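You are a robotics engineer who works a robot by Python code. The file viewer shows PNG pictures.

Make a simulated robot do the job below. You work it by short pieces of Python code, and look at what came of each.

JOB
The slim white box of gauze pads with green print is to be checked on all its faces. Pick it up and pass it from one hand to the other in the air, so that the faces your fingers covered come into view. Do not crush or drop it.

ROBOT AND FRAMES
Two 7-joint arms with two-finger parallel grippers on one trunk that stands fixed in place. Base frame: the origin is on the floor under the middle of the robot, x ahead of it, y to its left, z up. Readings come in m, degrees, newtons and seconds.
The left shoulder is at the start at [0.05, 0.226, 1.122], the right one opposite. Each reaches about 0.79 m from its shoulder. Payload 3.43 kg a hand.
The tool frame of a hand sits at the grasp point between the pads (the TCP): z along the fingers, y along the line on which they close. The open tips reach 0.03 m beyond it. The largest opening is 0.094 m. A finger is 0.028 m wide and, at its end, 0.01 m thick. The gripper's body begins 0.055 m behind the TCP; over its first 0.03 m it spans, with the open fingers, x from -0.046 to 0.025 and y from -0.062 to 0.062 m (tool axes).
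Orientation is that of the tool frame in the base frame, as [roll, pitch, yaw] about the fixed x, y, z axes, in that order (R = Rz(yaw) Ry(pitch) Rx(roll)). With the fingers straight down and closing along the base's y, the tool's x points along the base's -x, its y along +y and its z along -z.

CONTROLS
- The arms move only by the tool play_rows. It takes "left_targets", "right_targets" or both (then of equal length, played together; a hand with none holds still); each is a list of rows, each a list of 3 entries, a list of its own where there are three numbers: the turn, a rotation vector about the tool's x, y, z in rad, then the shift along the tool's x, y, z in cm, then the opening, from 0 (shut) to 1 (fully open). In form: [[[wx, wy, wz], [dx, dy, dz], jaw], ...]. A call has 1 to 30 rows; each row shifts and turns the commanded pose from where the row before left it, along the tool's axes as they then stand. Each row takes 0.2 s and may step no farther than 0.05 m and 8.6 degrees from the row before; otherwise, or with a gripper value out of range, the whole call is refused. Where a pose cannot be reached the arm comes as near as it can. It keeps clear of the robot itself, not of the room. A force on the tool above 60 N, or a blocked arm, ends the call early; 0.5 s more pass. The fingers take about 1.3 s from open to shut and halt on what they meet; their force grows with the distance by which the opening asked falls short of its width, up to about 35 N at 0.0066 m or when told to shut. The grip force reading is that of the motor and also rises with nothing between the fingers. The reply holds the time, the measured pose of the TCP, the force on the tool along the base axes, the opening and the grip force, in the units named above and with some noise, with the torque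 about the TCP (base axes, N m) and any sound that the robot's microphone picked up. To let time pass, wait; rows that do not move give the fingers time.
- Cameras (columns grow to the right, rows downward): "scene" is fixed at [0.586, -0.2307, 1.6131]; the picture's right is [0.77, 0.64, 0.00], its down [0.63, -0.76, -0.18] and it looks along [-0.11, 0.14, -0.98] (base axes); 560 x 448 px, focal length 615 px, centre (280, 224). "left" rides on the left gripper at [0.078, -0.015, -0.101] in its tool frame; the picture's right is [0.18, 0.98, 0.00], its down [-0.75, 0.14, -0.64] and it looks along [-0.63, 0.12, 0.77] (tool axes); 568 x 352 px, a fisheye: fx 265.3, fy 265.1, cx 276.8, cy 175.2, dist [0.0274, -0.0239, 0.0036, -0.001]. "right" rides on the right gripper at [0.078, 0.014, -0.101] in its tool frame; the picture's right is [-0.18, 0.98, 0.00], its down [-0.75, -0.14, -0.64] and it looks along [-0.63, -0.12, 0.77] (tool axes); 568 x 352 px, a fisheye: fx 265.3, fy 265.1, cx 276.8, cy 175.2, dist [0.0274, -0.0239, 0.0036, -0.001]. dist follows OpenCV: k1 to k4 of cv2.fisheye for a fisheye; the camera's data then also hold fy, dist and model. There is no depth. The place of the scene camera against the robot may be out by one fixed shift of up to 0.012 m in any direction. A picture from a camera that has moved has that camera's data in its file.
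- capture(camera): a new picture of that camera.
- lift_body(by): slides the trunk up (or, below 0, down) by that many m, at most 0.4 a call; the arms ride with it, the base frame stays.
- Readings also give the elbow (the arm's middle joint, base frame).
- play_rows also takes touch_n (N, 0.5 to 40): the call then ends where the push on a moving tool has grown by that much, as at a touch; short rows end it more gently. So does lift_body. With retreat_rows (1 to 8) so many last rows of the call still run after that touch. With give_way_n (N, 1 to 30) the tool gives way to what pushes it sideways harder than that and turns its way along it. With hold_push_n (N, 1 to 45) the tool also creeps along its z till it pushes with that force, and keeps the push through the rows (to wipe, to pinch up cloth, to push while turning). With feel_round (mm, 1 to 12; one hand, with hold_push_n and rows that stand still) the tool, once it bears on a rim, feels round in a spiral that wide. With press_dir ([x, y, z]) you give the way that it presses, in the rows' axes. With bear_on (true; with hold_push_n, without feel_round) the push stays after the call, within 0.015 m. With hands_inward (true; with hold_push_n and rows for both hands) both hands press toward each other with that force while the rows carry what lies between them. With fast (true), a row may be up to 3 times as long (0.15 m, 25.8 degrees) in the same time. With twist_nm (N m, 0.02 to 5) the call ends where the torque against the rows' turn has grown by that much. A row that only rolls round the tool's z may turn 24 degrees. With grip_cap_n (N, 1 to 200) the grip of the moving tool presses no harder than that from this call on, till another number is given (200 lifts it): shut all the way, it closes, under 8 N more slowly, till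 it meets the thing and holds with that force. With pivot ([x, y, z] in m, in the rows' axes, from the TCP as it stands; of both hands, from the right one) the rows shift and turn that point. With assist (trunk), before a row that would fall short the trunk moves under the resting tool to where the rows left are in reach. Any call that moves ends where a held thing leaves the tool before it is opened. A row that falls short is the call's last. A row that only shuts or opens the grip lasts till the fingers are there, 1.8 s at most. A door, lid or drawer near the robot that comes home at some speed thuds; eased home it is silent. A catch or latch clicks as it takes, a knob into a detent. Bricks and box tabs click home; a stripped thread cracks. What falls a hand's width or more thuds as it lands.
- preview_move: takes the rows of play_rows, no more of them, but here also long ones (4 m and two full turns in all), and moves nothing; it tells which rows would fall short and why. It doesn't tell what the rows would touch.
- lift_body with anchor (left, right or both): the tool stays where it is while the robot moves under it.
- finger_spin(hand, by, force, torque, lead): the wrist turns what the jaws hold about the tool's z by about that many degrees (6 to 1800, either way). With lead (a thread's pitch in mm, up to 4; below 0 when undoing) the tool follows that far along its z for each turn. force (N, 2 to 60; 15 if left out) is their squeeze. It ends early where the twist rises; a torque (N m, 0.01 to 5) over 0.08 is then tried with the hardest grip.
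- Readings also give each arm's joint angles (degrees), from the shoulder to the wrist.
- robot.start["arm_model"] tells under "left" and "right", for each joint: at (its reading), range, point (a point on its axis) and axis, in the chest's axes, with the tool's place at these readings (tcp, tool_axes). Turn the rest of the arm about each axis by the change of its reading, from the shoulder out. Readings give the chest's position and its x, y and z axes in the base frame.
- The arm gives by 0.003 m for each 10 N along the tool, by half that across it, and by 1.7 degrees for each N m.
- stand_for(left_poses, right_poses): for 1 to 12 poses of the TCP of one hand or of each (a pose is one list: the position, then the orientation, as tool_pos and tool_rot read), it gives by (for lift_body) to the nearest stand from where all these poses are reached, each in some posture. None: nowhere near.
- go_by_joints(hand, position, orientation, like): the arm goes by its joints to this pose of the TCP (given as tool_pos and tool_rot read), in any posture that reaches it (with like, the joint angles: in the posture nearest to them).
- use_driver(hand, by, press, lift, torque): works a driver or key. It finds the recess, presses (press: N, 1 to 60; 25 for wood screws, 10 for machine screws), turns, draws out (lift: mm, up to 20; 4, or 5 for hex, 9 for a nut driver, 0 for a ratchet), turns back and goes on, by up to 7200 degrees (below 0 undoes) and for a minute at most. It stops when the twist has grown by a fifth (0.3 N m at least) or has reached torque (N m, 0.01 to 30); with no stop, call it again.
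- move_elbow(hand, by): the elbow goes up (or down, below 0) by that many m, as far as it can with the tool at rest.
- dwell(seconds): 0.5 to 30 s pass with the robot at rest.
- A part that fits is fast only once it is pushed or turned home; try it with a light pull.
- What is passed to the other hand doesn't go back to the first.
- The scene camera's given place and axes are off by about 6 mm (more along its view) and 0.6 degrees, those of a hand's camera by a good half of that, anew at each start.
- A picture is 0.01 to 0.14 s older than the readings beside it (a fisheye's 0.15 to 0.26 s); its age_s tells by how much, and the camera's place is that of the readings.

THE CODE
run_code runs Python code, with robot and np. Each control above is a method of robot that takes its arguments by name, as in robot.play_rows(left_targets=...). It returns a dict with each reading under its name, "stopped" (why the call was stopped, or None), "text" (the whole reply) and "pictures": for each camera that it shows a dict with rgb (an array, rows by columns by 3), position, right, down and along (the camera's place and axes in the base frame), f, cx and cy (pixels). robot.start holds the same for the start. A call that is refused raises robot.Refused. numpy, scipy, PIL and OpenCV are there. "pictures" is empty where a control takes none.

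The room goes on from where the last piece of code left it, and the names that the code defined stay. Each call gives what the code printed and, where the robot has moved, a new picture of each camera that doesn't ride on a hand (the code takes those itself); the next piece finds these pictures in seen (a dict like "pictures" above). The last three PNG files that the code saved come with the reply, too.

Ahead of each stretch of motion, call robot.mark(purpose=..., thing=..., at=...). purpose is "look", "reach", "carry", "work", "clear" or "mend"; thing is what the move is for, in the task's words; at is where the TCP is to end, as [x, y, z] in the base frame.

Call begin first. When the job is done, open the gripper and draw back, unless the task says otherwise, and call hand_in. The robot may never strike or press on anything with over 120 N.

Request:
begin()

```text
The code runs in /workdir/runs/start0.
time_s: 0.0
left_tool_pos: [0.4079, 0.0136, 1.0008]
left_tool_rot: [-179.9, 0.0, 180.0]
left_wrist_force: [0.6, 0.3, 0.3]
left_ft_torque: [0.02, 0.02, -0.02]
left_grip_width: 0.0939
left_gripper_force: 0.0
left_joint angles: [95.0, 17.7, -83.0, 98.0, -84.0, 97.8, -99.0]
left_elbow: [0.3429, 0.2997, 1.1499]
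right_tool_pos: [0.3686, -0.2966, 1.0523]
right_tool_rot: [180.0, 0.1, 179.9]
right_wrist_force: [0.2, -0.1, 0.2]
right_ft_torque: [0.02, -0.02, -0.01]
right_grip_width: 0.0945
right_gripper_force: 0.0
right_joint angles: [-17.0, 130.4, 22.9, 116.7, 125.5, -74.6, 36.1]
right_elbow: [0.1264, -0.4507, 1.3129]
trunk travel left (down, up): [-0.149, 0.117]
chest position: [-0.0001, -0.0008, 1.1216]
chest axes: [[1.0, 0.0, 0.0], [0.0, 1.0, 0.0], [0.0, 0.0, 1.0]]
at 0 s; pictures: scene
```

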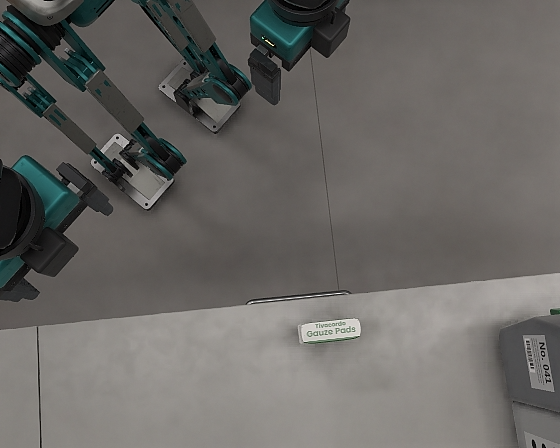

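```python
from PIL import Image
import json
s=robot.start
print({k:v for k,v in s.items() if k not in('pictures','text')})
P={}
for c in ['scene','left','right']:
    r=robot.capture(camera=c)
    p=r['pictures'][c];P[c]=p
    print(c,{k:v for k,v in p.items() if k!='rgb'})
    Image.fromarray(p['rgb']).save(c+'.png')
im=Image.fromarray(P['scene']['rgb']).crop((270,280,390,376)).resize((1080,864),Image.BICUBIC).save('scene.png')
```

```text
{'stopped': None, 'time_s': 0.0, 'left_tool_pos': [0.4079, 0.0136, 1.0008], 'left_tool_rot': [-179.9, 0.0, 180.0], 'left_wrist_force': [0.6, 0.3, 0.3], 'left_ft_torque': [0.02, 0.02, -0.02], 'left_grip_width': 0.0939, 'left_gripper_force': 0.0, 'left_joint angles': [95.0, 17.7, -83.0, 98.0, -84.0, 97.8, -99.0], 'left_elbow': [0.3429, 0.2997, 1.1499], 'right_tool_pos': [0.3686, -0.2966, 1.0523], 'right_tool_rot': [180.0, 0.1, 179.9], 'right_wrist_force': [0.2, -0.1, 0.2], 'right_ft_torque': [0.02, -0.02, -0.01], 'right_grip_width': 0.0945, 'right_gripper_force': 0.0, 'right_joint angles': [-17.0, 130.4, 22.9, 116.7, 125.5, -74.6, 36.1], 'right_elbow': [0.1264, -0.4507, 1.3129], 'trunk travel left (down, up)': [-0.149, 0.117], 'chest position': [-0.0001, -0.0008, 1.1216], 'chest axes': [[1.0, 0.0, 0.0], [0.0, 1.0, 0.0], [0.0, 0.0, 1.0]], 'arm_model': {'left': {'at': [95.04, 17.73, -83.01, 97.96, -84.0, 97.75, -99.04], 'range': [[-66.0, 170.0], [-23.0, 147.0], [-147.0, 147.0], [2.0, 144.0], [-164.0, 164.0], [-115.0, 115.0], [-172.0, 172.0]], 'point': [[0.05, 0.1612, 0.0], [0.05, 0.2256, 0.0], [0.1365, 0.2534, 0.0076], [0.3441, 0.2992, 0.0284], [0.3783, 0.2106, 0.0431], [0.4096, 0.0149, 0.0701], [0.4095, 0.0149, 0.0151]], 'axis': [[0.0, -1.0, 0.0], [-0.0879, 0.0, 0.9961], [-0.9488, -0.3045, -0.0837], [0.1241, -0.1159, -0.9855], [-0.1561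, 0.9785, -0.1348], [0.9875, 0.1575, -0.0002], [0.0002, -0.0001, 1.0]], 'slides': [False, False, False, False, False, False, False], 'tcp': [0.4095, 0.015, -0.1199], 'tool_axes': [[-1.0, -0.0005, 0.0002], [-0.0005, 1.0, 0.0001], [-0.0002, 0.0001, -1.0]]}, 'right': {'at': [-17.02, 130.37, 22.9, 116.66, 125.47, -74.59, 36.1], 'range': [[-66.0, 170.0], [-23.0, 147.0], [-147.0, 147.0], [2.0, 144.0], [-164.0, 164.0], [-115.0, 115.0], [-172.0, 172.0]], 'point': [[0.05, -0.1612, 0.0], [0.05, -0.2256, 0.0], [0.0673, -0.2951, 0.0564], [0.127, -0.4521, 0.1884], [0.2124, -0.41, 0.1746], [0.3682, -0.2967, 0.1215], [0.3682, -0.2967, 0.0665]], 'axis': [[0.0, -1.0, 0.0], [-0.9562, 0.0, 0.2927], [0.1896, -0.7619, 0.6193], [-0.1666, 0.5966, 0.785], [0.7796, 0.5671, -0.2656], [0.5883, -0.8086, 0.0002], [0.0002, -0.0001, -1.0]], 'slides': [False, False, False, False, False, False, False], 'tcp': [0.3683, -0.2967, -0.0685], 'tool_axes': [[-1.0, 0.001, -0.0002], [0.001, 1.0, -0.0001], [0.0002, -0.0001, -1.0]]}}}
scene {'position': array([ 0.586 , -0.2307,  1.6131]), 'right': array([0.7698, 0.6383, 0.    ]), 'down': array([ 0.6279, -0.7573, -0.1795]), 'along': array([-0.1146,  0.1382, -0.9838]), 'f': 615.4, 'cx': 280.0, 'cy': 224.0, 'age_s': 0.052}
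left {'position': array([ 0.332 , -0.    ,  1.1025]), 'right': array([-0.1843,  0.9828,  0.0021]), 'down': array([0.7538, 0.14  , 0.642 ]), 'along': array([ 0.6308,  0.12  , -0.7666]), 'f': 265.3, 'cx': 276.8, 'cy': 175.2, 'fy': 265.1, 'dist': array([ 0.0274, -0.0239,  0.0036, -0.001 ]), 'model': 'fisheye', 'age_s': 0.232}
right {'position': array([ 0.2903, -0.2831,  1.1523]), 'right': array([ 1.857e-01,  9.826e-01, -4.000e-04]), 'down': array([ 0.753 , -0.142 ,  0.6426]), 'along': array([ 0.6313, -0.1196, -0.7663]), 'f': 265.3, 'cx': 276.8, 'cy': 175.2, 'fy': 265.1, 'dist': array([ 0.0274, -0.0239,  0.0036, -0.001 ]), 'model': 'fisheye', 'age_s': 0.169}
at 0 s; pictures: left.png, right.png, scene.png
```

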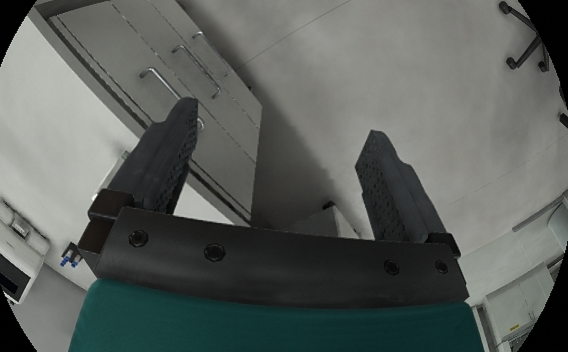

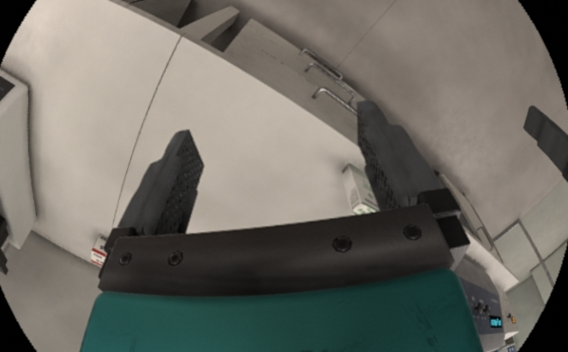

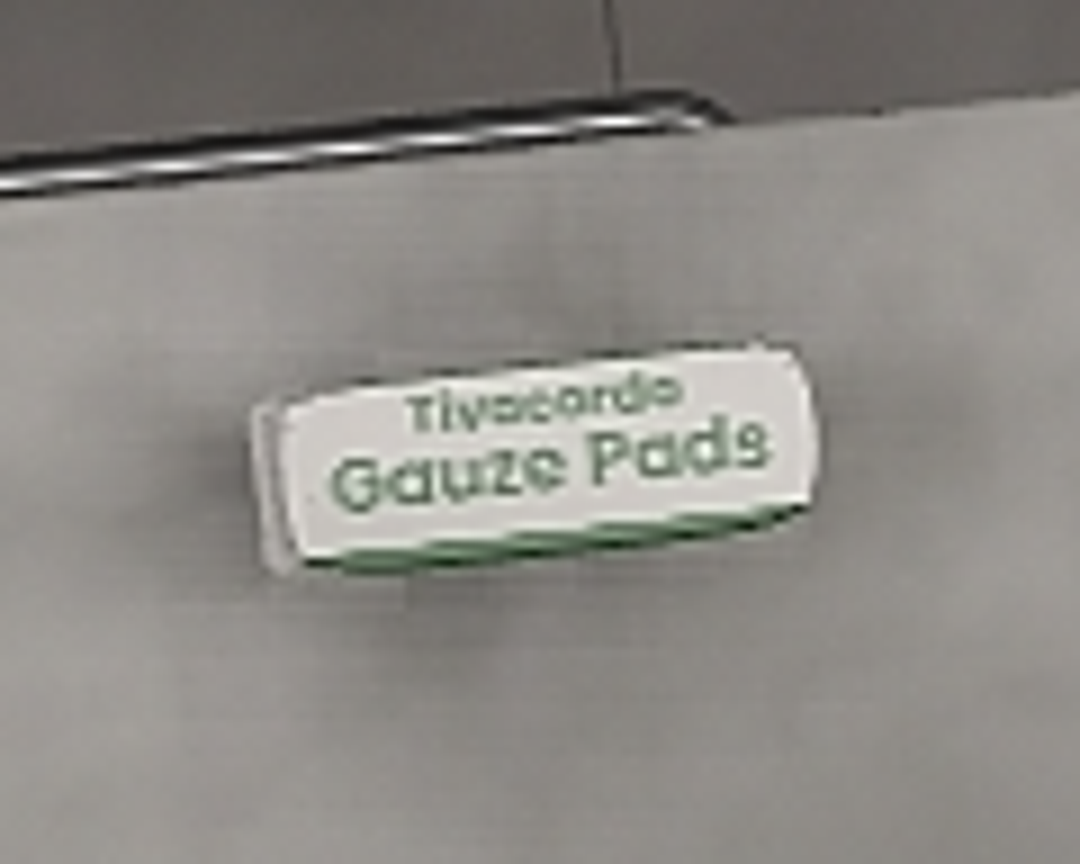

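```python
import cv2
from scipy.spatial.transform import Rotation as Rot
def ray(p,u,v):
    if p.get('model')=='fisheye':
        K=np.array([[p['f'],0,p['cx']],[0,p['fy'],p['cy']],[0,0,1]])
        xd=(u-p['cx'])/p['f'];yd=(v-p['cy'])/p['fy'];td=np.hypot(xd,yd);t=td;k=p['dist']
        for i in range(30):
            t=td/(1+k[0]*t**2+k[1]*t**4+k[2]*t**6+k[3]*t**8)
        c=np.array([np.sin(t)*xd/td,np.sin(t)*yd/td,np.cos(t)])
    else:
        c=np.array([(u-p['cx'])/p['f'],(v-p['cy'])/p['f'],1])
    d=c[0]*np.array(p['right'])+c[1]*np.array(p['down'])+c[2]*np.array(p['along'])
    return np.array(p['position']),d/np.linalg.norm(d)
def proj(p,X):
    d=np.array(X)-p['position'];x,y,z=d@p['right'],d@p['down'],d@p['along']
    if p.get('model')=='fisheye':
        r=np.hypot(x,y);t=np.arctan2(r,z);k=p['dist'];td=t*(1+k[0]*t**2+k[1]*t**4+k[2]*t**6+k[3]*t**8)
        return np.array([p['cx']+p['f']*td*x/r,p['cy']+p['fy']*td*y/r])
    return np.array([p['cx']+p['f']*x/z,p['cy']+p['f']*y/z])
def atz(p,u,v,z):
    o,d=ray(p,u,v);return o+d*(z-o[2])/d[2]
def tri(rs):
    A=sum(np.eye(3)-np.outer(d,d) for o,d in rs);b=sum((np.eye(3)-np.outer(d,d))@o for o,d in rs)
    X=np.linalg.solve(A,b);return X,[np.linalg.norm(np.cross(X-o,d)) for o,d in rs]
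def crop(p,box,sc,name):
    a=p['rgb'] if isinstance(p,dict) else p
    im=Image.fromarray(a).crop(box);im.resize((im.width*sc,im.height*sc),Image.BICUBIC).save(name)
def avg(c,n=6):
    ps=[robot.capture(camera=c)['pictures'][c] for i in range(n)]
    p=dict(ps[-1]);p['rgb']=np.mean([q['rgb'] for q in ps],0).astype(np.uint8)
    for k in['position','right','down','along']:p[k]=np.mean([q[k] for q in ps],0)
    return p
np.set_printoptions(precision=4,suppress=True)
for c in P:P[c]=avg(c,4)
crop(P['right'],(310,140,410,230),10,'a.png')
crop(P['left'],(50,120,170,280),6,'b.png')
crop(P['scene'],(0,0,560,448),2,'c.png')
```

```text
at 0 s; pictures: a.png, b.png, c.png
```

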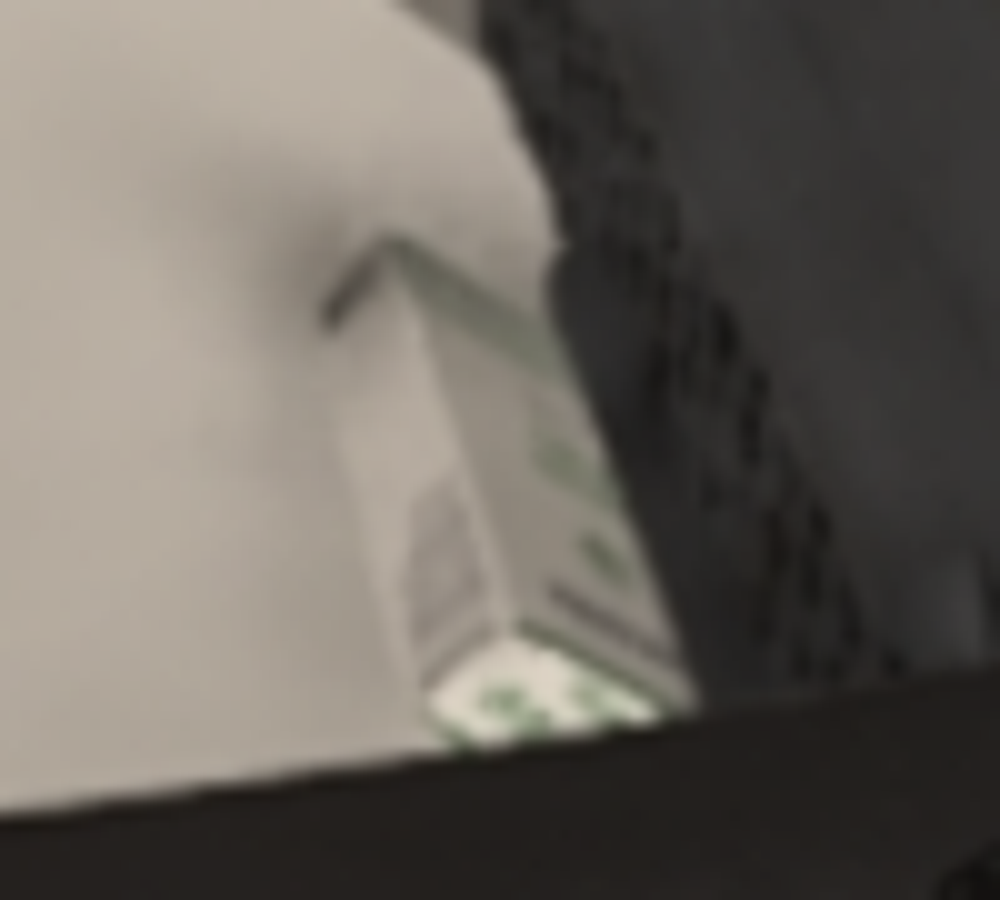

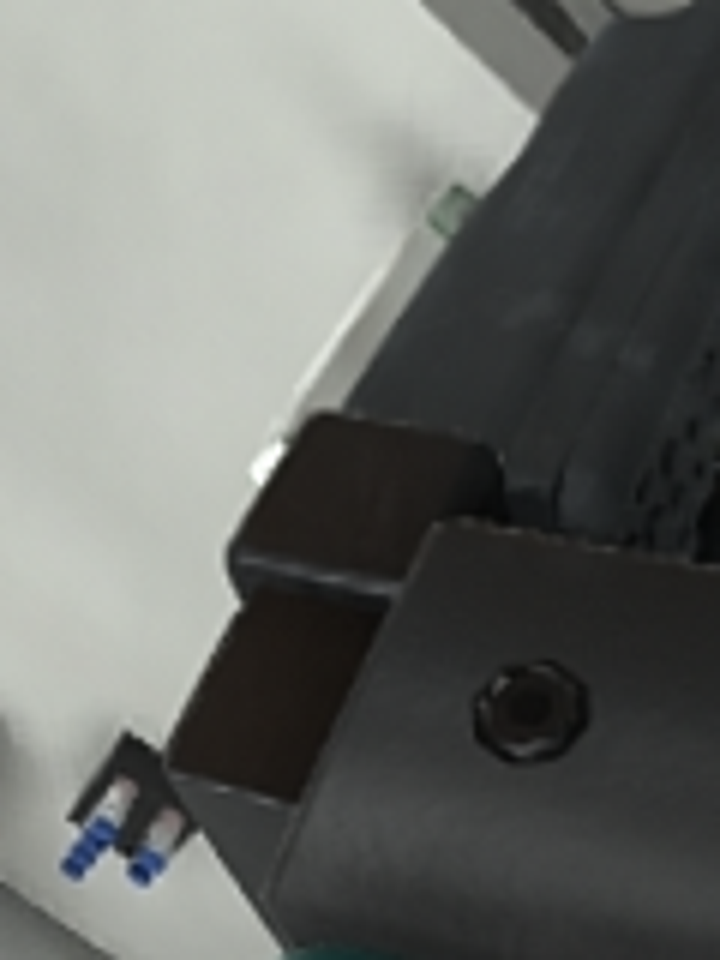

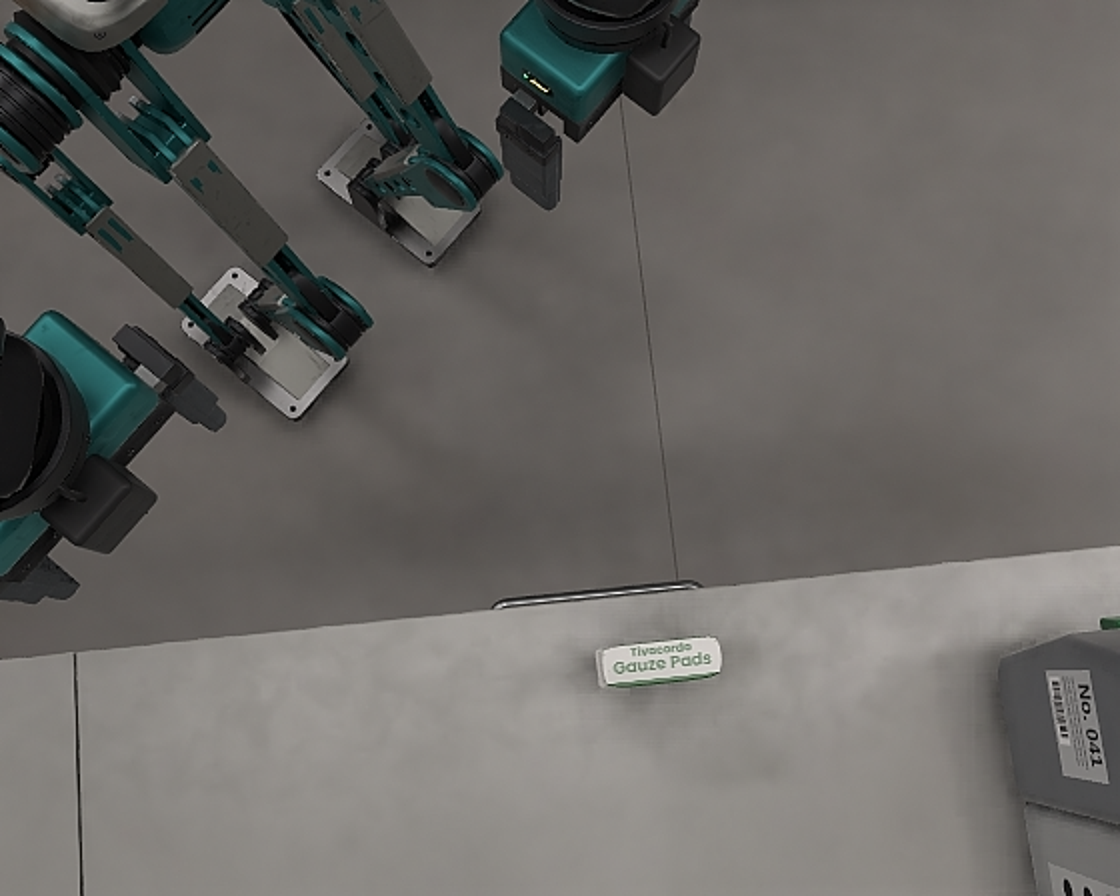

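```python
S,R_,L_=P['scene'],P['right'],P['left']
for n,a,b in[('top near',(301.3,324.8),(361,203)),('top far',(303.3,343),(352.3,210)),('bot near',(298,325),(349,163.5)),('bot far',(300,343.5),(342.3,172.5))]:
    X,e=tri([ray(S,*a),ray(R_,*b)]);print(n,X,e,proj(L_,X))
for z in(0.85,0.87,0.9):
    print([atz(S,*q,z) for q in[(301.3,324.8),(303.3,343),(358.3,318.5),(360.3,336.5)]])
```

```text
top near [ 0.5973 -0.2064  0.8757] [np.float64(0.0021042600818168434), np.float64(0.002104260081816804)] [ 97.1231 193.3474]
top far [ 0.6123 -0.2205  0.8744] [np.float64(0.0014008880042664603), np.float64(0.0014008880042665967)] [ 92.4972 198.4678]
bot near [ 0.5954 -0.2057  0.7779] [np.float64(0.0018555122836087117), np.float64(0.0018555122836087334)] [124.3772 151.8073]
bot far [ 0.6124 -0.221   0.7807] [np.float64(2.65124798203964e-05), np.float64(2.651247982037644e-05)] [117.6379 159.7823]
[array([ 0.5972, -0.2034,  0.85  ]), array([ 0.6129, -0.2188,  0.85  ]), array([ 0.6462, -0.1529,  0.85  ]), array([ 0.6615, -0.1684,  0.85  ])]
[array([ 0.5969, -0.2041,  0.87  ]), array([ 0.6122, -0.2191,  0.87  ]), array([ 0.6446, -0.1549,  0.87  ]), array([ 0.6596, -0.17  ,  0.87  ])]
[array([ 0.5965, -0.2052,  0.9   ]), array([ 0.6112, -0.2195,  0.9   ]), array([ 0.6422, -0.158 ,  0.9   ]), array([ 0.6566, -0.1724,  0.9   ])]
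at 0 s; pictures: none, as the robot has not moved
```

```python
crop(S,(230,0,370,120),8,'a.png')
crop(S,(0,140,130,320),6,'b.png')
crop(S,(285,305,375,360),12,'c.png')
e1,e2=atz(S,0,329.5,0.78),atz(S,559,273,0.78);print(e1,e2)
c0=np.array([0.628,-0.1875,0.78]);d=(e2-e1)/np.linalg.norm(e2-e1);print(d,np.cross(d,c0-e1))
print(atz(S,500,330,0.85),atz(S,512,400,0.85))
```

```text
[ 0.2927 -0.4623  0.78  ] [0.8234 0.0759 0.78  ]
[0.7021 0.712  0.    ] [-0.      0.     -0.0458]
[ 0.7881 -0.0533  0.85  ] [ 0.8478 -0.1111  0.85  ]
at 0 s; pictures: a.png, b.png, c.png
```

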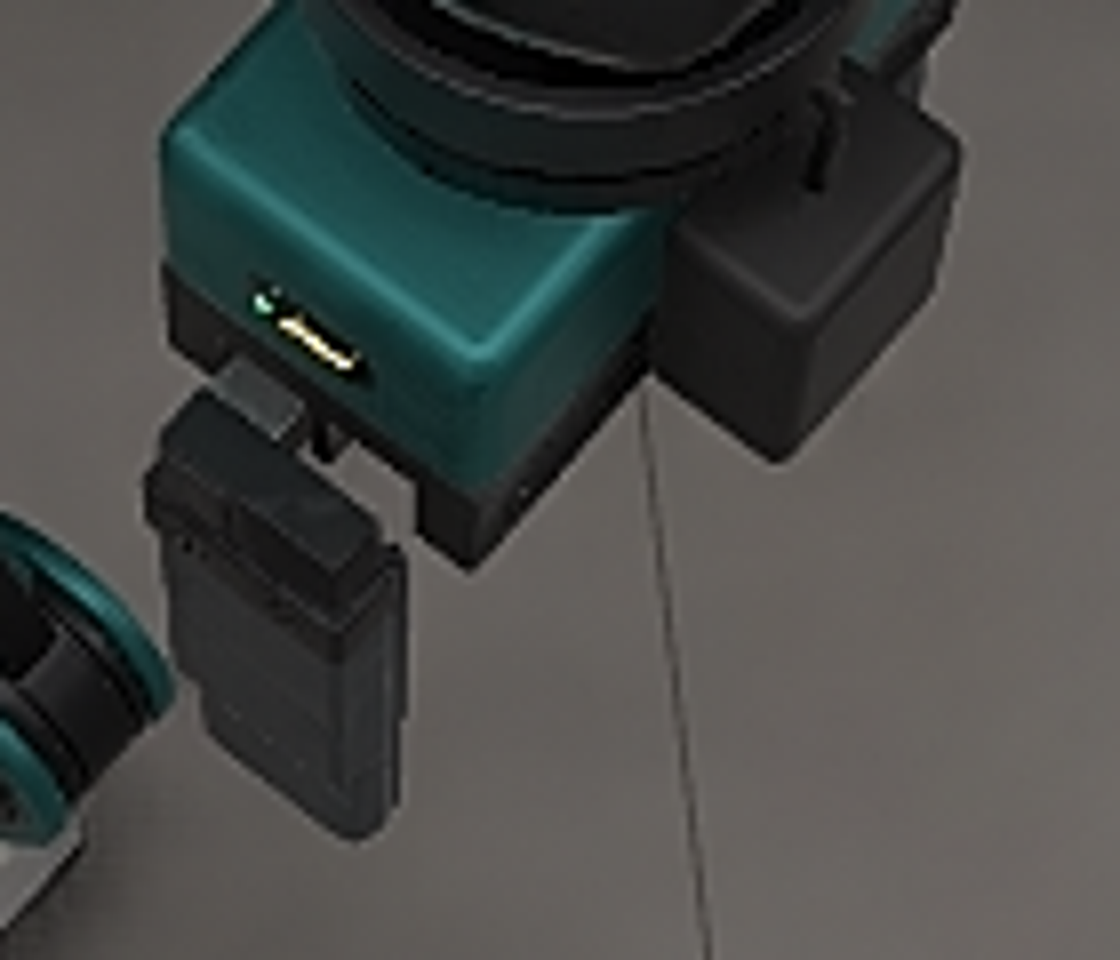

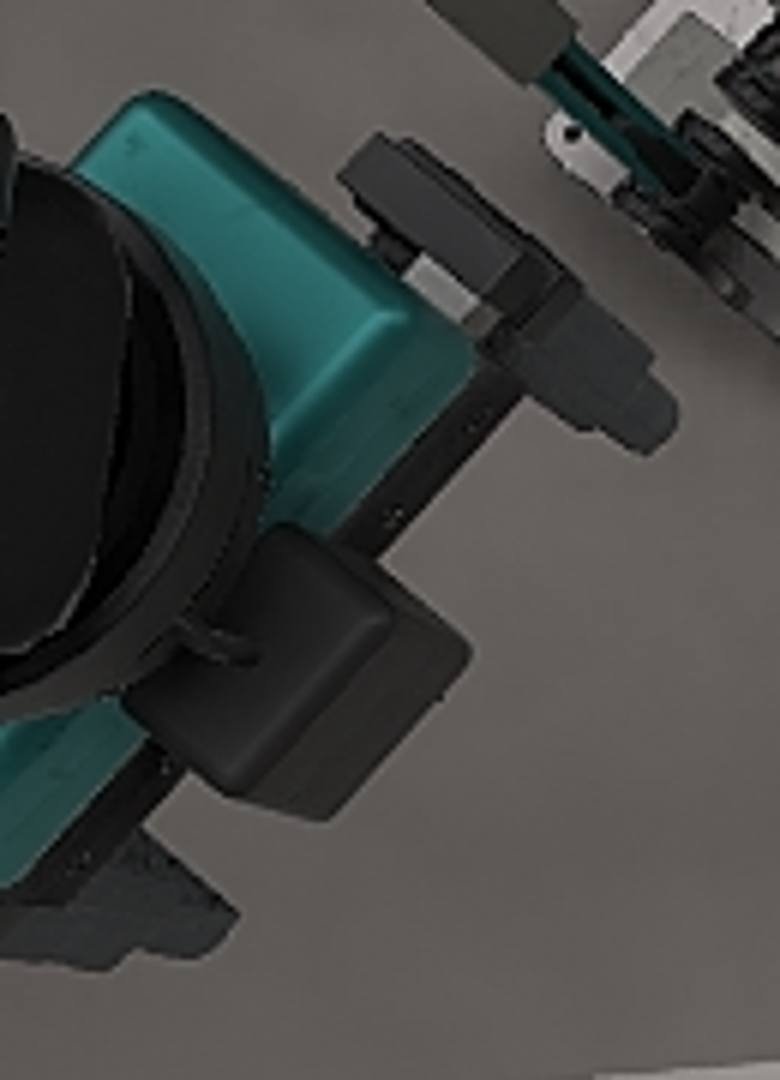

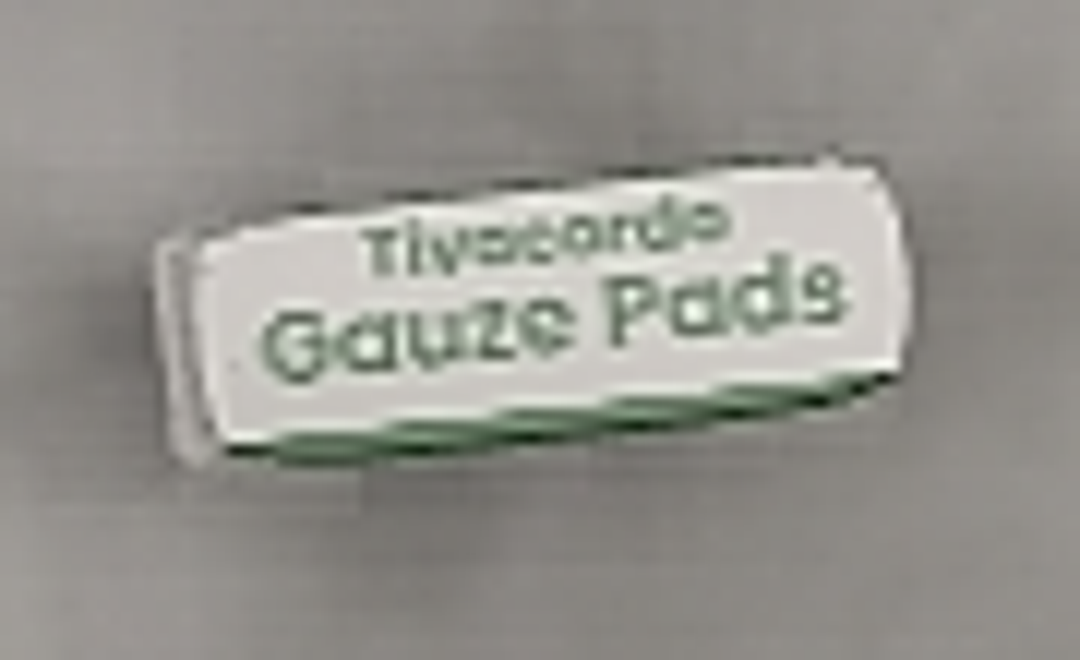

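```python
def pose(r,h):
    return np.array(r[h+'_tool_pos']),Rot.from_euler('xyz',r[h+'_tool_rot'],degrees=True).as_matrix()
pl,Rl=pose(s,'left');pr,Rr=pose(s,'right')
def tray(p,uv,T):
    o,d=ray(p,*uv);return T[1].T@(o-T[0]),T[1].T@d
for n,a,b in[('top -Y',(800,310),(230,790)),('top +Y',(957,150),(390,620)),('bot -Y',(780,465),(325,820)),('bot +Y',(935,295),(472,655))]:
    print(n,tri([tray(S,(230+a[0]/8,a[1]/8),(pl,Rl)),tray(S,(b[0]/6,140+b[1]/6),(pr,Rr))]))
for n,a,z in[('rail corner',(470,570),-0.055),('rail c2',(168,345),-0.055),('teal top',(480,355),-0.10),('teal top2',(170,135),-0.10),('tip',(350,840),0.03),('tip2',(205,730),0.03)]:
    o,d=tray(S,(230+a[0]/8,a[1]/8),(pl,Rl));print(n,o+d*(z-o[2])/d[2])
for n,b,z in[('rail corner',(527,393),-0.055),('teal top',(400,315),-0.10),('teal top2',(145,95),-0.10),('tip',(645,455),0.03),('tip2',(240,915),0.03)]:
    o,d=tray(S,(b[0]/6,140+b[1]/6),(pr,Rr));print(n,o+d*(z-o[2])/d[2])
AM=s['arm_model']
def fk(h,q,chest=np.array([0,-0.0008,1.1216]),pts=False):
    m=AM[h];Rm=np.eye(3);t=np.zeros(3);out=[]
    for i in range(7):
        ax=np.array(m['axis'][i]);pt=np.array(m['point'][i])
        out.append(Rm@pt+t+chest)
        Ri=Rot.from_rotvec(ax/np.linalg.norm(ax)*np.radians(q[i]-m['at'][i])).as_matrix()
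        t=t+Rm@(pt-Ri@pt);Rm=Rm@Ri
    p=Rm@np.array(m['tcp'])+t+chest;R=Rm@np.array(m['tool_axes']).T
    return (p,R,out) if pts else (p,R)
print(fk('left',s['left_joint angles']),fk('right',s['right_joint angles']))
```

```text
top -Y (array([-0.0456, -0.0133, -0.0976]), [np.float64(0.0009631494971162132), np.float64(0.0009631494971161966)])
top +Y (array([-0.0457,  0.0149, -0.0945]), [np.float64(0.0003890394880653275), np.float64(0.0003890394880653381)])
bot -Y (array([-0.0462, -0.0142, -0.0624]), [np.float64(5.640425982223444e-05), np.float64(5.640425982224938e-05)])
bot +Y (array([-0.0465,  0.0148, -0.0623]), [np.float64(0.0003158636053223481), np.float64(0.0003158636053223091)])
rail corner [-0.0241 -0.0455 -0.055 ]
rail c2 [ 0.0226 -0.0465 -0.055 ]
teal top [-0.0212 -0.0412 -0.1   ]
teal top2 [ 0.0227 -0.043  -0.1   ]
tip [-0.0131 -0.056   0.03  ]
tip2 [ 0.0125 -0.0565  0.03  ]
rail corner [-0.0242  0.0461 -0.055 ]
teal top [-0.022  0.045 -0.1  ]
teal top2 [ 0.0235  0.0452 -0.1   ]
tip [-0.0134  0.0475  0.03  ]
tip2 [-0.0144 -0.0489  0.03  ]
(array([0.4091, 0.0141, 1.0015]), array([[-1.    ,  0.    , -0.0009],
       [ 0.    ,  1.    ,  0.0009],
       [ 0.0009,  0.0009, -1.    ]])) (array([ 0.3681, -0.2973,  1.0531]), array([[-1.    ,  0.0004, -0.0003],
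       [ 0.0004,  1.    , -0.0004],
       [ 0.0003, -0.0004, -1.    ]]))
at 0 s; pictures: none, as the robot has not moved
```

```python
from scipy.spatial.transform import Slerp
from scipy.interpolate import CubicSpline
Z=np.array([0,0,1.])
def boxR(deg):
    a=np.array([np.cos(np.radians(deg)),np.sin(np.radians(deg)),0]);m=np.cross(Z,a)
    return np.column_stack([a,m,Z])   # x width, y toward robot (=-n), z up
def mul(A,B):return A[0]+A[1]@B[0],A[1]@B[1]
def inv(A):return -A[1].T@A[0],A[1].T
def back(T,d):return T[0]-d*T[1][:,2],T[1]
def fr(y,z):y=np.array(y,float);z=np.array(z,float);return np.column_stack([np.cross(y,z),y,z])
tr,tl=np.radians(22),np.radians(15)
GR=(np.array([-0.005,0,0.087]),fr([0,1,0],[np.sin(tr),0,-np.cos(tr)]))
GL=(np.array([0,0.006,0.041]),fr([1,0,0],[0,-np.cos(tl),-np.sin(tl)]))
B0=(np.array([0.628,-0.1875,0.779]),boxR(45.7))
BH=(np.array([0.45,-0.11,0.91]),boxR(30))
def path(T0,T1,n,ctrl=(),j0=1,j1=1,rot_end=1.0):
    # Bezier path through control points, eased
    pts=np.array([T0[0],*ctrl,T1[0]]);from math import comb
    k=len(pts)-1;uu=np.linspace(0,1,400)
    C=sum(comb(k,i)*((1-uu)**(k-i)*uu**i)[:,None]*pts[i] for i in range(k+1))
    L=np.r_[0,np.cumsum(np.linalg.norm(np.diff(C,axis=0),axis=1))];L=L/L[-1] if L[-1]>1e-9 else uu
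    sl=Slerp([0,1],Rot.from_matrix([T0[1],T1[1]]));out=[]
    e=lambda t:0.25*t+0.75*(3*t*t-2*t**3)
    for i in range(1,n+1):
        t=i/n;u=e(t);w=e(min(1,t/rot_end))
        out.append((np.array([np.interp(u,L,C[:,c]) for c in range(3)]),sl(min(1,w)).as_matrix(),j0+(j1-j0)*w))
    return out
def rows(T0,ps):
    p,R=T0;o=[]
    for q,Q,j in ps:
        o.append([Rot.from_matrix(R.T@Q).as_rotvec().tolist(),(100*R.T@(q-p)).tolist(),float(np.clip(j,0,1))]);p,R=q,Q
    return o
def mx(rw):return max(np.degrees(np.linalg.norm(r[0])) for r in rw),max(np.linalg.norm(r[1]) for r in rw)
def ik(h,q,T):
    q=np.array(q,float);rg=np.array(AM[h]['range'])
    for it in range(200):
        p,R=fk(h,q);e=np.r_[T[0]-p,0.3*Rot.from_matrix(T[1]@R.T).as_rotvec()]
        if np.linalg.norm(e)<1e-4:break
        J=np.zeros((6,7))
        for i in range(7):
            q2=q.copy();q2[i]+=0.1;p2,R2=fk(h,q2);J[:,i]=np.r_[p2-p,0.3*Rot.from_matrix(R2@R.T).as_rotvec()]/0.1
        dq=J.T@np.linalg.solve(J@J.T+1e-8*np.eye(6),e);dq*=min(1,5/np.abs(dq).max());q=np.clip(q+dq,rg[:,0],rg[:,1])
    return q,np.linalg.norm(e)
TR0=(pr,Rr);TL0=(pl,Rl)
seqR=[back(mul(B0,GR),0.07),mul(B0,GR),mul(BH,GR),back(mul(BH,GR),0.1)]
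seqL=[back(mul(BH,GL),0.09),mul(BH,GL),mul(B0,GL),back(mul(B0,GL),0.1)]
for h,sq in(('right',seqR),('left',seqL)):
    q=s[h+'_joint angles']
    for T in sq:
        q,e=ik(h,q,T);print(h,T[0],np.round(q),round(e,4),fk(h,q,pts=True)[2][3])
print(robot.preview_move(right_targets=rows(TR0,[(*T,0.6) for T in seqR[:2]]))['text'])
print(robot.preview_move(left_targets=rows(TL0,[(*T,1) for T in seqL]))['text'])
print(robot.preview_move(right_targets=rows(TR0,[(*T,0.3) for T in [seqR[0],seqR[1],seqR[2],seqR[2],seqR[3]]]),left_targets=rows(TL0,[(*T,1) for T in [TL0,TL0,seqL[0],seqL[1],seqL[1]]]))['text'])
```

```text
right [ 0.6062 -0.2098  0.9309] [-66. 147.  45.  72. 130. -47. -24.] 0.0264 [ 0.2956 -0.38    1.2155]
right [ 0.6245 -0.1911  0.866 ] [-66. 147.  40.  67. 137. -39. -28.] 0.1262 [ 0.2954 -0.3811  1.2141]
right [ 0.4457 -0.1125  0.997 ] [-46. 147.  48. 117. 102. -46.  43.] 0.0001 [ 0.2481 -0.3795  1.2949]
right [ 0.4132 -0.1312  1.0897] [-34. 140.  54. 119. 115. -59.  35.] 0.0 [ 0.1948 -0.4114  1.3153]
left [ 0.4035 -0.0295  0.9743] [  62.   43.  -82.  129. -164.   29. -126.] 0.0001 [0.2588 0.4192 1.0152]
left [ 0.447  -0.1048  0.951 ] [  61.   26.  -82.  111. -164.   29. -130.] 0.0001 [0.296  0.3425 0.9862]
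left [ 0.6237 -0.1833  0.82  ] [  52.  -13.  -64.   36. -164.    3. -154.] 0.0001 [0.2841 0.1383 0.9472]
left [ 0.5546 -0.1158  0.8459] [  32.    3.  -50.   79. -164.   24. -170.] 0.0001 [0.2221 0.2263 0.8704]
right hand would fall short: row 1, 2 (row 1: joint 1, 2 at its end (1 is at the shoulder); short by 0.011 m and 2.0 degrees; another posture of the arm reaches the last pose; with assist the robot looks for a place from which the rows are in reach)
every row is in reach
right hand would fall short: row 1, 2, 3 (row 1: joint 1, 2 at its end (1 is at the shoulder); short by 0.011 m and 2.0 degrees; another posture of the arm reaches the last pose; with assist the robot looks for a place from which the rows are in reach)
at 0 s; pictures: scene
```

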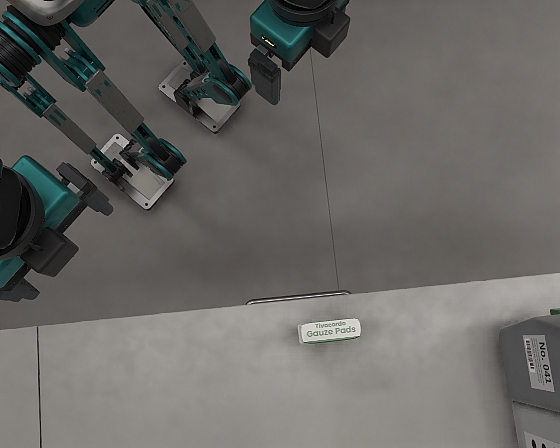

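```python
from scipy.optimize import least_squares
def ik2(h,q0,T,dz=0,w=0.0):
    rg=np.array(AM[h]['range']);ch=np.array([0,-0.0008,1.1216+dz]);q0=np.clip(np.array(q0,float),rg[:,0]+.01,rg[:,1]-.01)
    def f(q):
        p,R=fk(h,q,ch);return np.r_[T[0]-p,0.3*Rot.from_matrix(T[1]@R.T).as_rotvec(),1e-5*(q-q0)]
    r=least_squares(f,q0,bounds=(rg[:,0],rg[:,1]),max_nfev=60);return r.x,np.linalg.norm(r.fun[:6])
q0=np.array(s['right_joint angles'])
def GRt(deg,x=-0.005,z=0.087):
    t=np.radians(deg);return (np.array([x,0,z]),fr([0,1,0],[np.sin(t),0,-np.cos(t)]))
for deg in(22,30,38,45):
    for dz in(-0.08,-0.11,-0.14):
        q,e=ik2('right',q0,mul(B0,GRt(deg)),dz);print(deg,dz,np.round(q),round(e,4))
rng=np.random.default_rng(0);res=[]
T=seqR[0]
for i in range(40):
    qq=np.array([rng.uniform(30,150),rng.uniform(10,70),rng.uniform(0,140),70,rng.uniform(-160,160),rng.choice([-50,50]),rng.uniform(-160,160)])
    q,e=ik2('right',qq,T)
    if e<5e-4:
        F=[fk('right',q0+(q-q0)*t) for t in np.linspace(0,1,21)];ps=np.array([f[0] for f in F])
        L=np.linalg.norm(np.diff(ps,axis=0),axis=1).sum();A=sum(np.degrees(Rot.from_matrix(F[k][1].T@F[k+1][1]).magnitude()) for k in range(20))
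        res.append((L,A,np.round(q),ps[:,2].min(),ps[:,1].min()))
for r in sorted(res,key=lambda r:r[0])[:12]:print(r)
def p6(T):return [*T[0].tolist(),*Rot.from_matrix(T[1]).as_euler('xyz',degrees=True).tolist()]
print(robot.stand_for(left_poses=[p6(T) for T in seqL],right_poses=[p6(T) for T in seqR])['text'])
```

```text
22 -0.08 [-66. 147.  49.  75. 125. -47. -20.] 0.0273
22 -0.11 [-66. 147.  53.  73. 124. -53. -19.] 0.0203
22 -0.14 [-66. 147.  58.  70. 122. -59. -18.] 0.0157
30 -0.08 [-66. 147.  46.  75. 133. -39. -25.] 0.0119
30 -0.11 [-66. 147.  50.  72. 130. -45. -24.] 0.0035
30 -0.14 [-65. 147.  54.  70. 129. -50. -23.] 0.0
38 -0.08 [-66. 147.  42.  76. 144. -30. -36.] 0.0
38 -0.11 [-66. 144.  49.  76. 135. -36. -29.] 0.0
38 -0.14 [-64. 143.  53.  76. 132. -40. -26.] 0.0
45 -0.08 [-66. 144.  40.  79. 155. -22. -47.] 0.0
45 -0.11 [-66. 141.  48.  80. 141. -27. -35.] 0.0
45 -0.14 [-64. 140.  51.  80. 136. -32. -31.] 0.0
(np.float64(0.5479379979039274), np.float64(89.65788585279171), array([ 81.,  38., -77.,  72.,  86., -73., -14.]), np.float64(0.9026640105386734), np.float64(-0.4529858445579501))
(np.float64(0.5850898960619813), np.float64(75.0576146237559), array([ 61.,  27., -36.,  72.,  58., -93., -21.]), np.float64(0.906237133622335), np.float64(-0.4740424604462965))
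(np.float64(0.627596640667975), np.float64(71.78903225984209), array([  54.,   14.,  -13.,   72.,   36., -104.,  -31.]), np.float64(0.9042784142805649), np.float64(-0.4940127606084579))
(np.float64(0.7715892299758762), np.float64(234.04478365970937), array([  56.,   21.,  -24.,   72., -133.,  100.,  155.]), np.float64(0.9308893192301141), np.float64(-0.49362478054211123))
(np.float64(0.7817756354240671), np.float64(235.31006234775978), array([  55.,   18.,  -20.,   72., -137.,  101.,  153.]), np.float64(0.9308782827755155), np.float64(-0.4926830911119611))
(np.float64(0.8832641846798366), np.float64(245.75713682002288), array([  53.,    2.,    4.,   72., -164.,  110.,  138.]), np.float64(0.9309016365647769), np.float64(-0.4997060854574776))
(np.float64(0.8832645187099829), np.float64(245.7571825146848), array([  53.,    2.,    4.,   72., -164.,  110.,  138.]), np.float64(0.9309016067656823), np.float64(-0.49970616183485944))
(np.float64(0.8832645286537119), np.float64(245.75727622139908), array([  53.,    2.,    4.,   72., -164.,  110.,  138.]), np.float64(0.930902467769423), np.float64(-0.4997065046658198))
(np.float64(0.8832654119177138), np.float64(245.7573238846495), array([  53.,    2.,    4.,   72., -164.,  110.,  138.]), np.float64(0.9309027507731583), np.float64(-0.49970764965973613))
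(np.float64(0.8852963109402484), np.float64(114.9877940248322), array([  62.,  -20.,   40.,   72.,  -27., -107.,  -68.]), np.float64(0.9034052699492086), np.float64(-0.6021299083396773))
(np.float64(1.5453515596174148), np.float64(374.90957604156205), array([ 63., -22.,  43.,  72., 150., 106., 110.]), np.float64(0.906251554532967), np.float64(-0.7391459494100743))
(np.float64(1.549638341979248), np.float64(375.04238605302356), array([ 64., -22.,  44.,  72., 150., 106., 110.]), np.float64(0.9060897499499768), np.float64(-0.7401578532658101))
by: -0.1
at 0 s; pictures: scene
```

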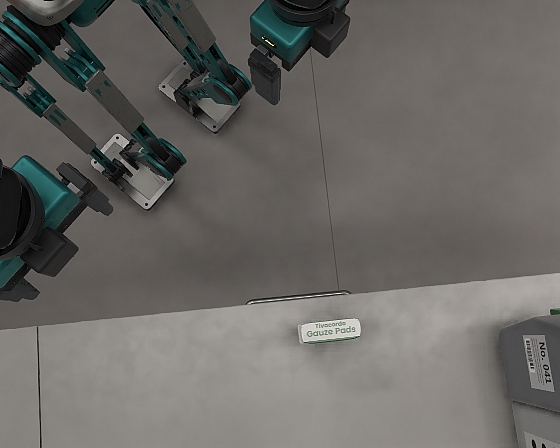

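```python
GR=GRt(40,-0.007,0.086)
pre=back(mul(B0,GR),0.075)
robot.mark(purpose='reach',thing='box of gauze pads',at=mul(B0,GR)[0].tolist())
r=robot.lift_body(by=-0.12);print(r['text'])
TR=pose(r,'right');TL=pose(r,'left')
ps=path(TR,pre,12,ctrl=[back(pre,0.06)[0]],j0=1,j1=0.62)
rw=rows(TR,ps);print(mx(rw))
pv=robot.preview_move(right_targets=rw+rows(pre,[(*mul(B0,GR),0.62)]))['text'];print(pv)
if 'every row is in reach' in pv:
    r=robot.play_rows(right_targets=rw);print(r['text']);TR=pre
    R1=avg('right',4);crop(R1,(0,0,568,352),2,'a.png')
    L1=avg('left',4);crop(L1,(0,0,568,352),2,'b.png')
```

```text
time_s: 2.0
left_tool_pos: [0.4092, 0.0153, 0.8824]
left_tool_rot: [-179.9, 0.0, 180.0]
left_wrist_force: [-0.2, -0.8, 0.3]
left_ft_torque: [0.03, 0.01, -0.03]
left_grip_width: 0.0939
left_gripper_force: 0.1
left_joint angles: [95.2, 17.7, -83.0, 97.9, -83.9, 97.8, -99.0]
left_elbow: [0.3452, 0.3011, 1.0321]
right_tool_pos: [0.369, -0.296, 0.9338]
right_tool_rot: [180.0, 0.1, -180.0]
right_wrist_force: [-0.3, 0.6, 0.4]
right_ft_torque: [0.04, 0.03, -0.03]
right_grip_width: 0.0945
right_gripper_force: 0.1
right_joint angles: [-16.9, 130.4, 22.9, 116.6, 125.6, -74.7, 36.0]
right_elbow: [0.1248, -0.4537, 1.1901]
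trunk travel left (down, up): [-0.029, 0.237]
chest position: [0.0005, 0.0007, 1.0025]
chest axes: [[1.0, 0.0, 0.0], [0.0, 1.0, 0.0], [0.0, 0.0, 1.0]]
(np.float64(6.817723214918634), np.float64(2.7265549949825285))
every row is in reach
time_s: 4.8
left_tool_pos: [0.4097, 0.015, 0.8822]
left_tool_rot: [-179.9, 0.0, 180.0]
left_wrist_force: [0.7, 0.2, 0.7]
left_ft_torque: [0.01, 0.01, 0.02]
left_grip_width: 0.0939
left_gripper_force: 0.1
left_joint angles: [95.1, 17.7, -83.1, 98.0, -83.9, 97.7, -99.0]
left_elbow: [0.3447, 0.2997, 1.03]
right_tool_pos: [0.5903, -0.2273, 0.9217]
right_tool_rot: [180.0, 40.0, -134.5]
right_wrist_force: [0.7, 0.2, -0.6]
right_ft_torque: [0.03, -0.01, 0.0]
right_grip_width: 0.0581
right_gripper_force: 0.1
right_joint angles: [-57.1, 132.9, 52.0, 84.9, 129.3, -42.6, -25.4]
right_elbow: [0.2387, -0.4361, 1.1097]
right joints allow a turn about the tool's z of: [220.0, -150.0]
trunk travel left (down, up): [-0.029, 0.237]
chest position: [0.0005, 0.0008, 1.0025]
chest axes: [[1.0, 0.0, 0.0], [0.0, 1.0, -0.0001], [0.0, 0.0001, 1.0]]
at 5 s; pictures: scene, a.png, b.png
```

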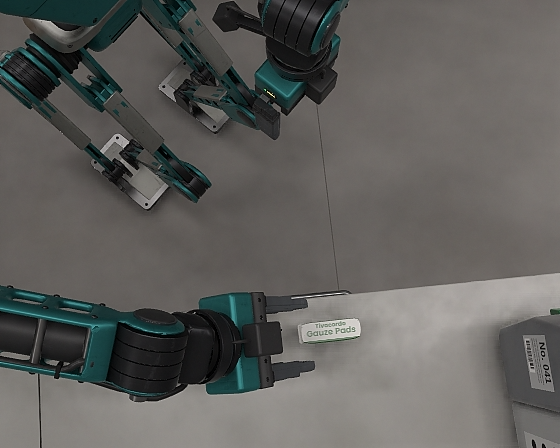

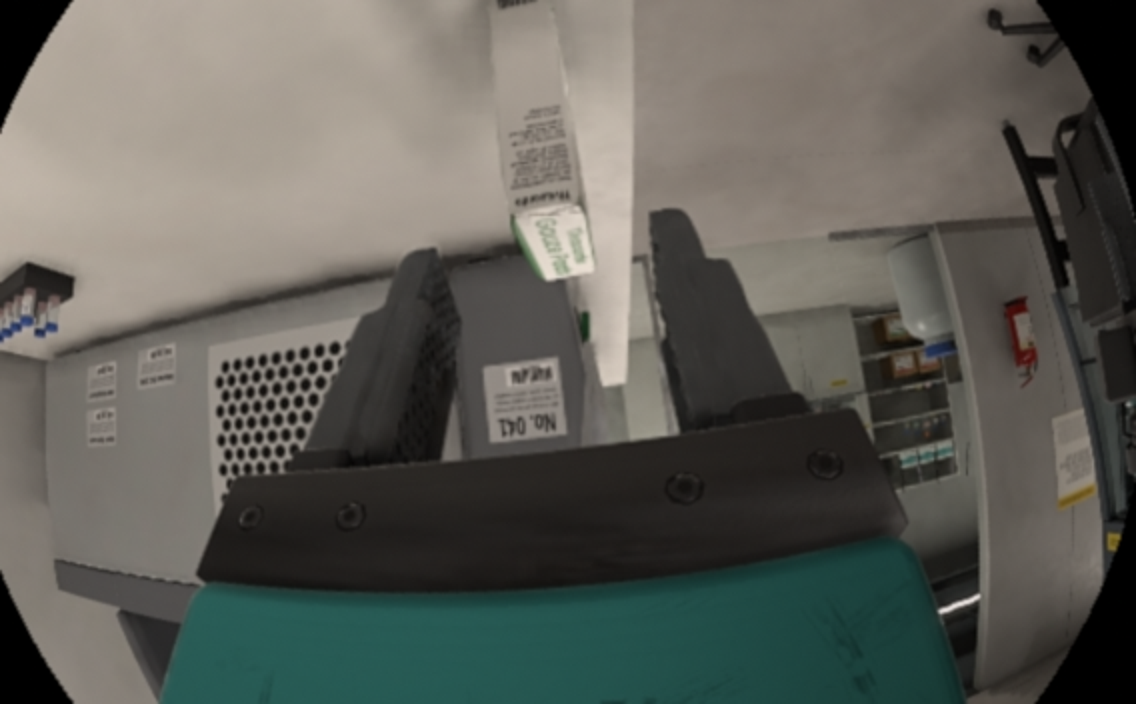

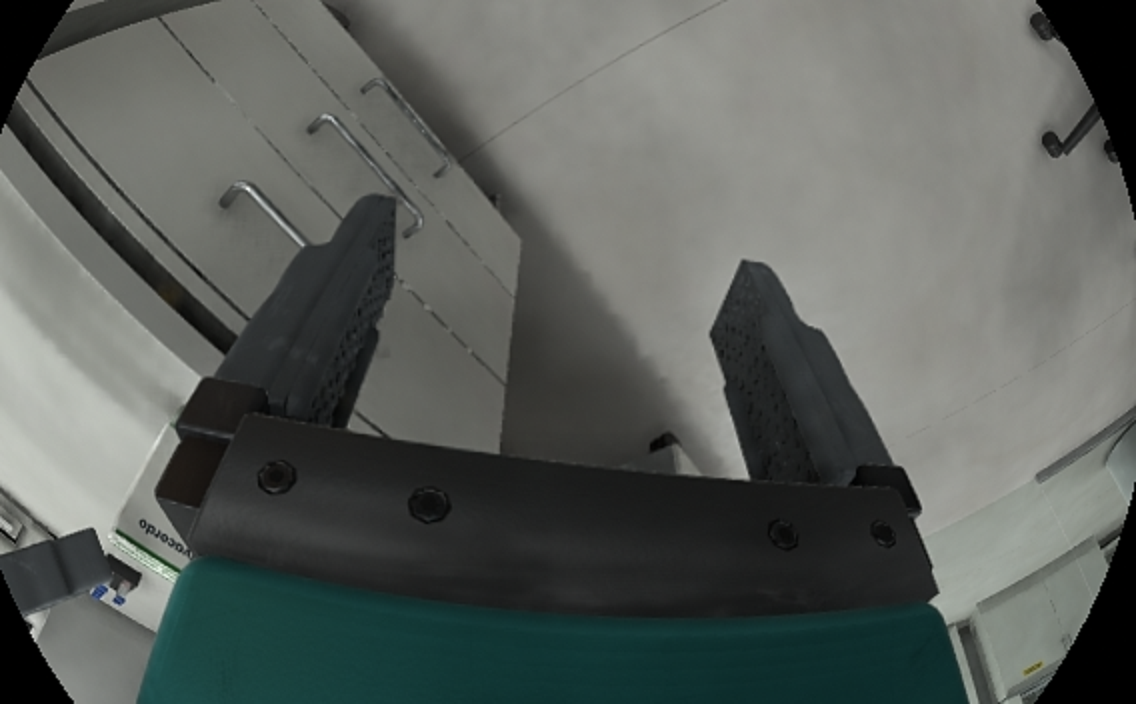

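```python
from PIL import ImageDraw
S1=avg('scene',4)
def boxedges(B,w,t,h):
    c=[B[0]+B[1]@np.array([sx*w/2,sy*t/2,z]) for z in(0,h) for sx,sy in((-1,-1),(1,-1),(1,1),(-1,1))]
    return [(c[i],c[j]) for i,j in[(0,1),(1,2),(2,3),(3,0),(4,5),(5,6),(6,7),(7,4),(0,4),(1,5),(2,6),(3,7)]]
def finedges(T,w):
    o=[]
    for sy in(-1,1):
        c=[T[0]+T[1]@np.array([x,sy*w/2,z]) for x,z in((0.014,-0.04),(0.014,0.03),(-0.014,0.03),(-0.014,-0.04))]
        o+=[(c[i],c[i+1]) for i in range(3)]
    return o
def over(p,box,sc,name,*sets):
    im=Image.fromarray(p['rgb']).crop(box);im=im.resize((im.width*sc,im.height*sc),Image.BICUBIC);d=ImageDraw.Draw(im)
    for es,col in zip(sets,['red','yellow','cyan']):
        for a,b in es:
            d.line([tuple((proj(p,a+(b-a)*t)-box[:2])*sc) for t in np.linspace(0,1,9)],fill=col)
    im.save(name)
Tm=pose(r,'right');be=boxedges(B0,0.068,0.022,0.096)
over(R1,(180,0,380,170),6,'a.png',be,finedges(Tm,0.058))
over(S1,(255,285,375,390),9,'b.png',be,finedges(Tm,0.058))
over(L1,(0,190,130,320),7,'c.png',be,finedges(Tm,0.058))
```

```text
at 5 s; pictures: a.png, b.png, c.png
```

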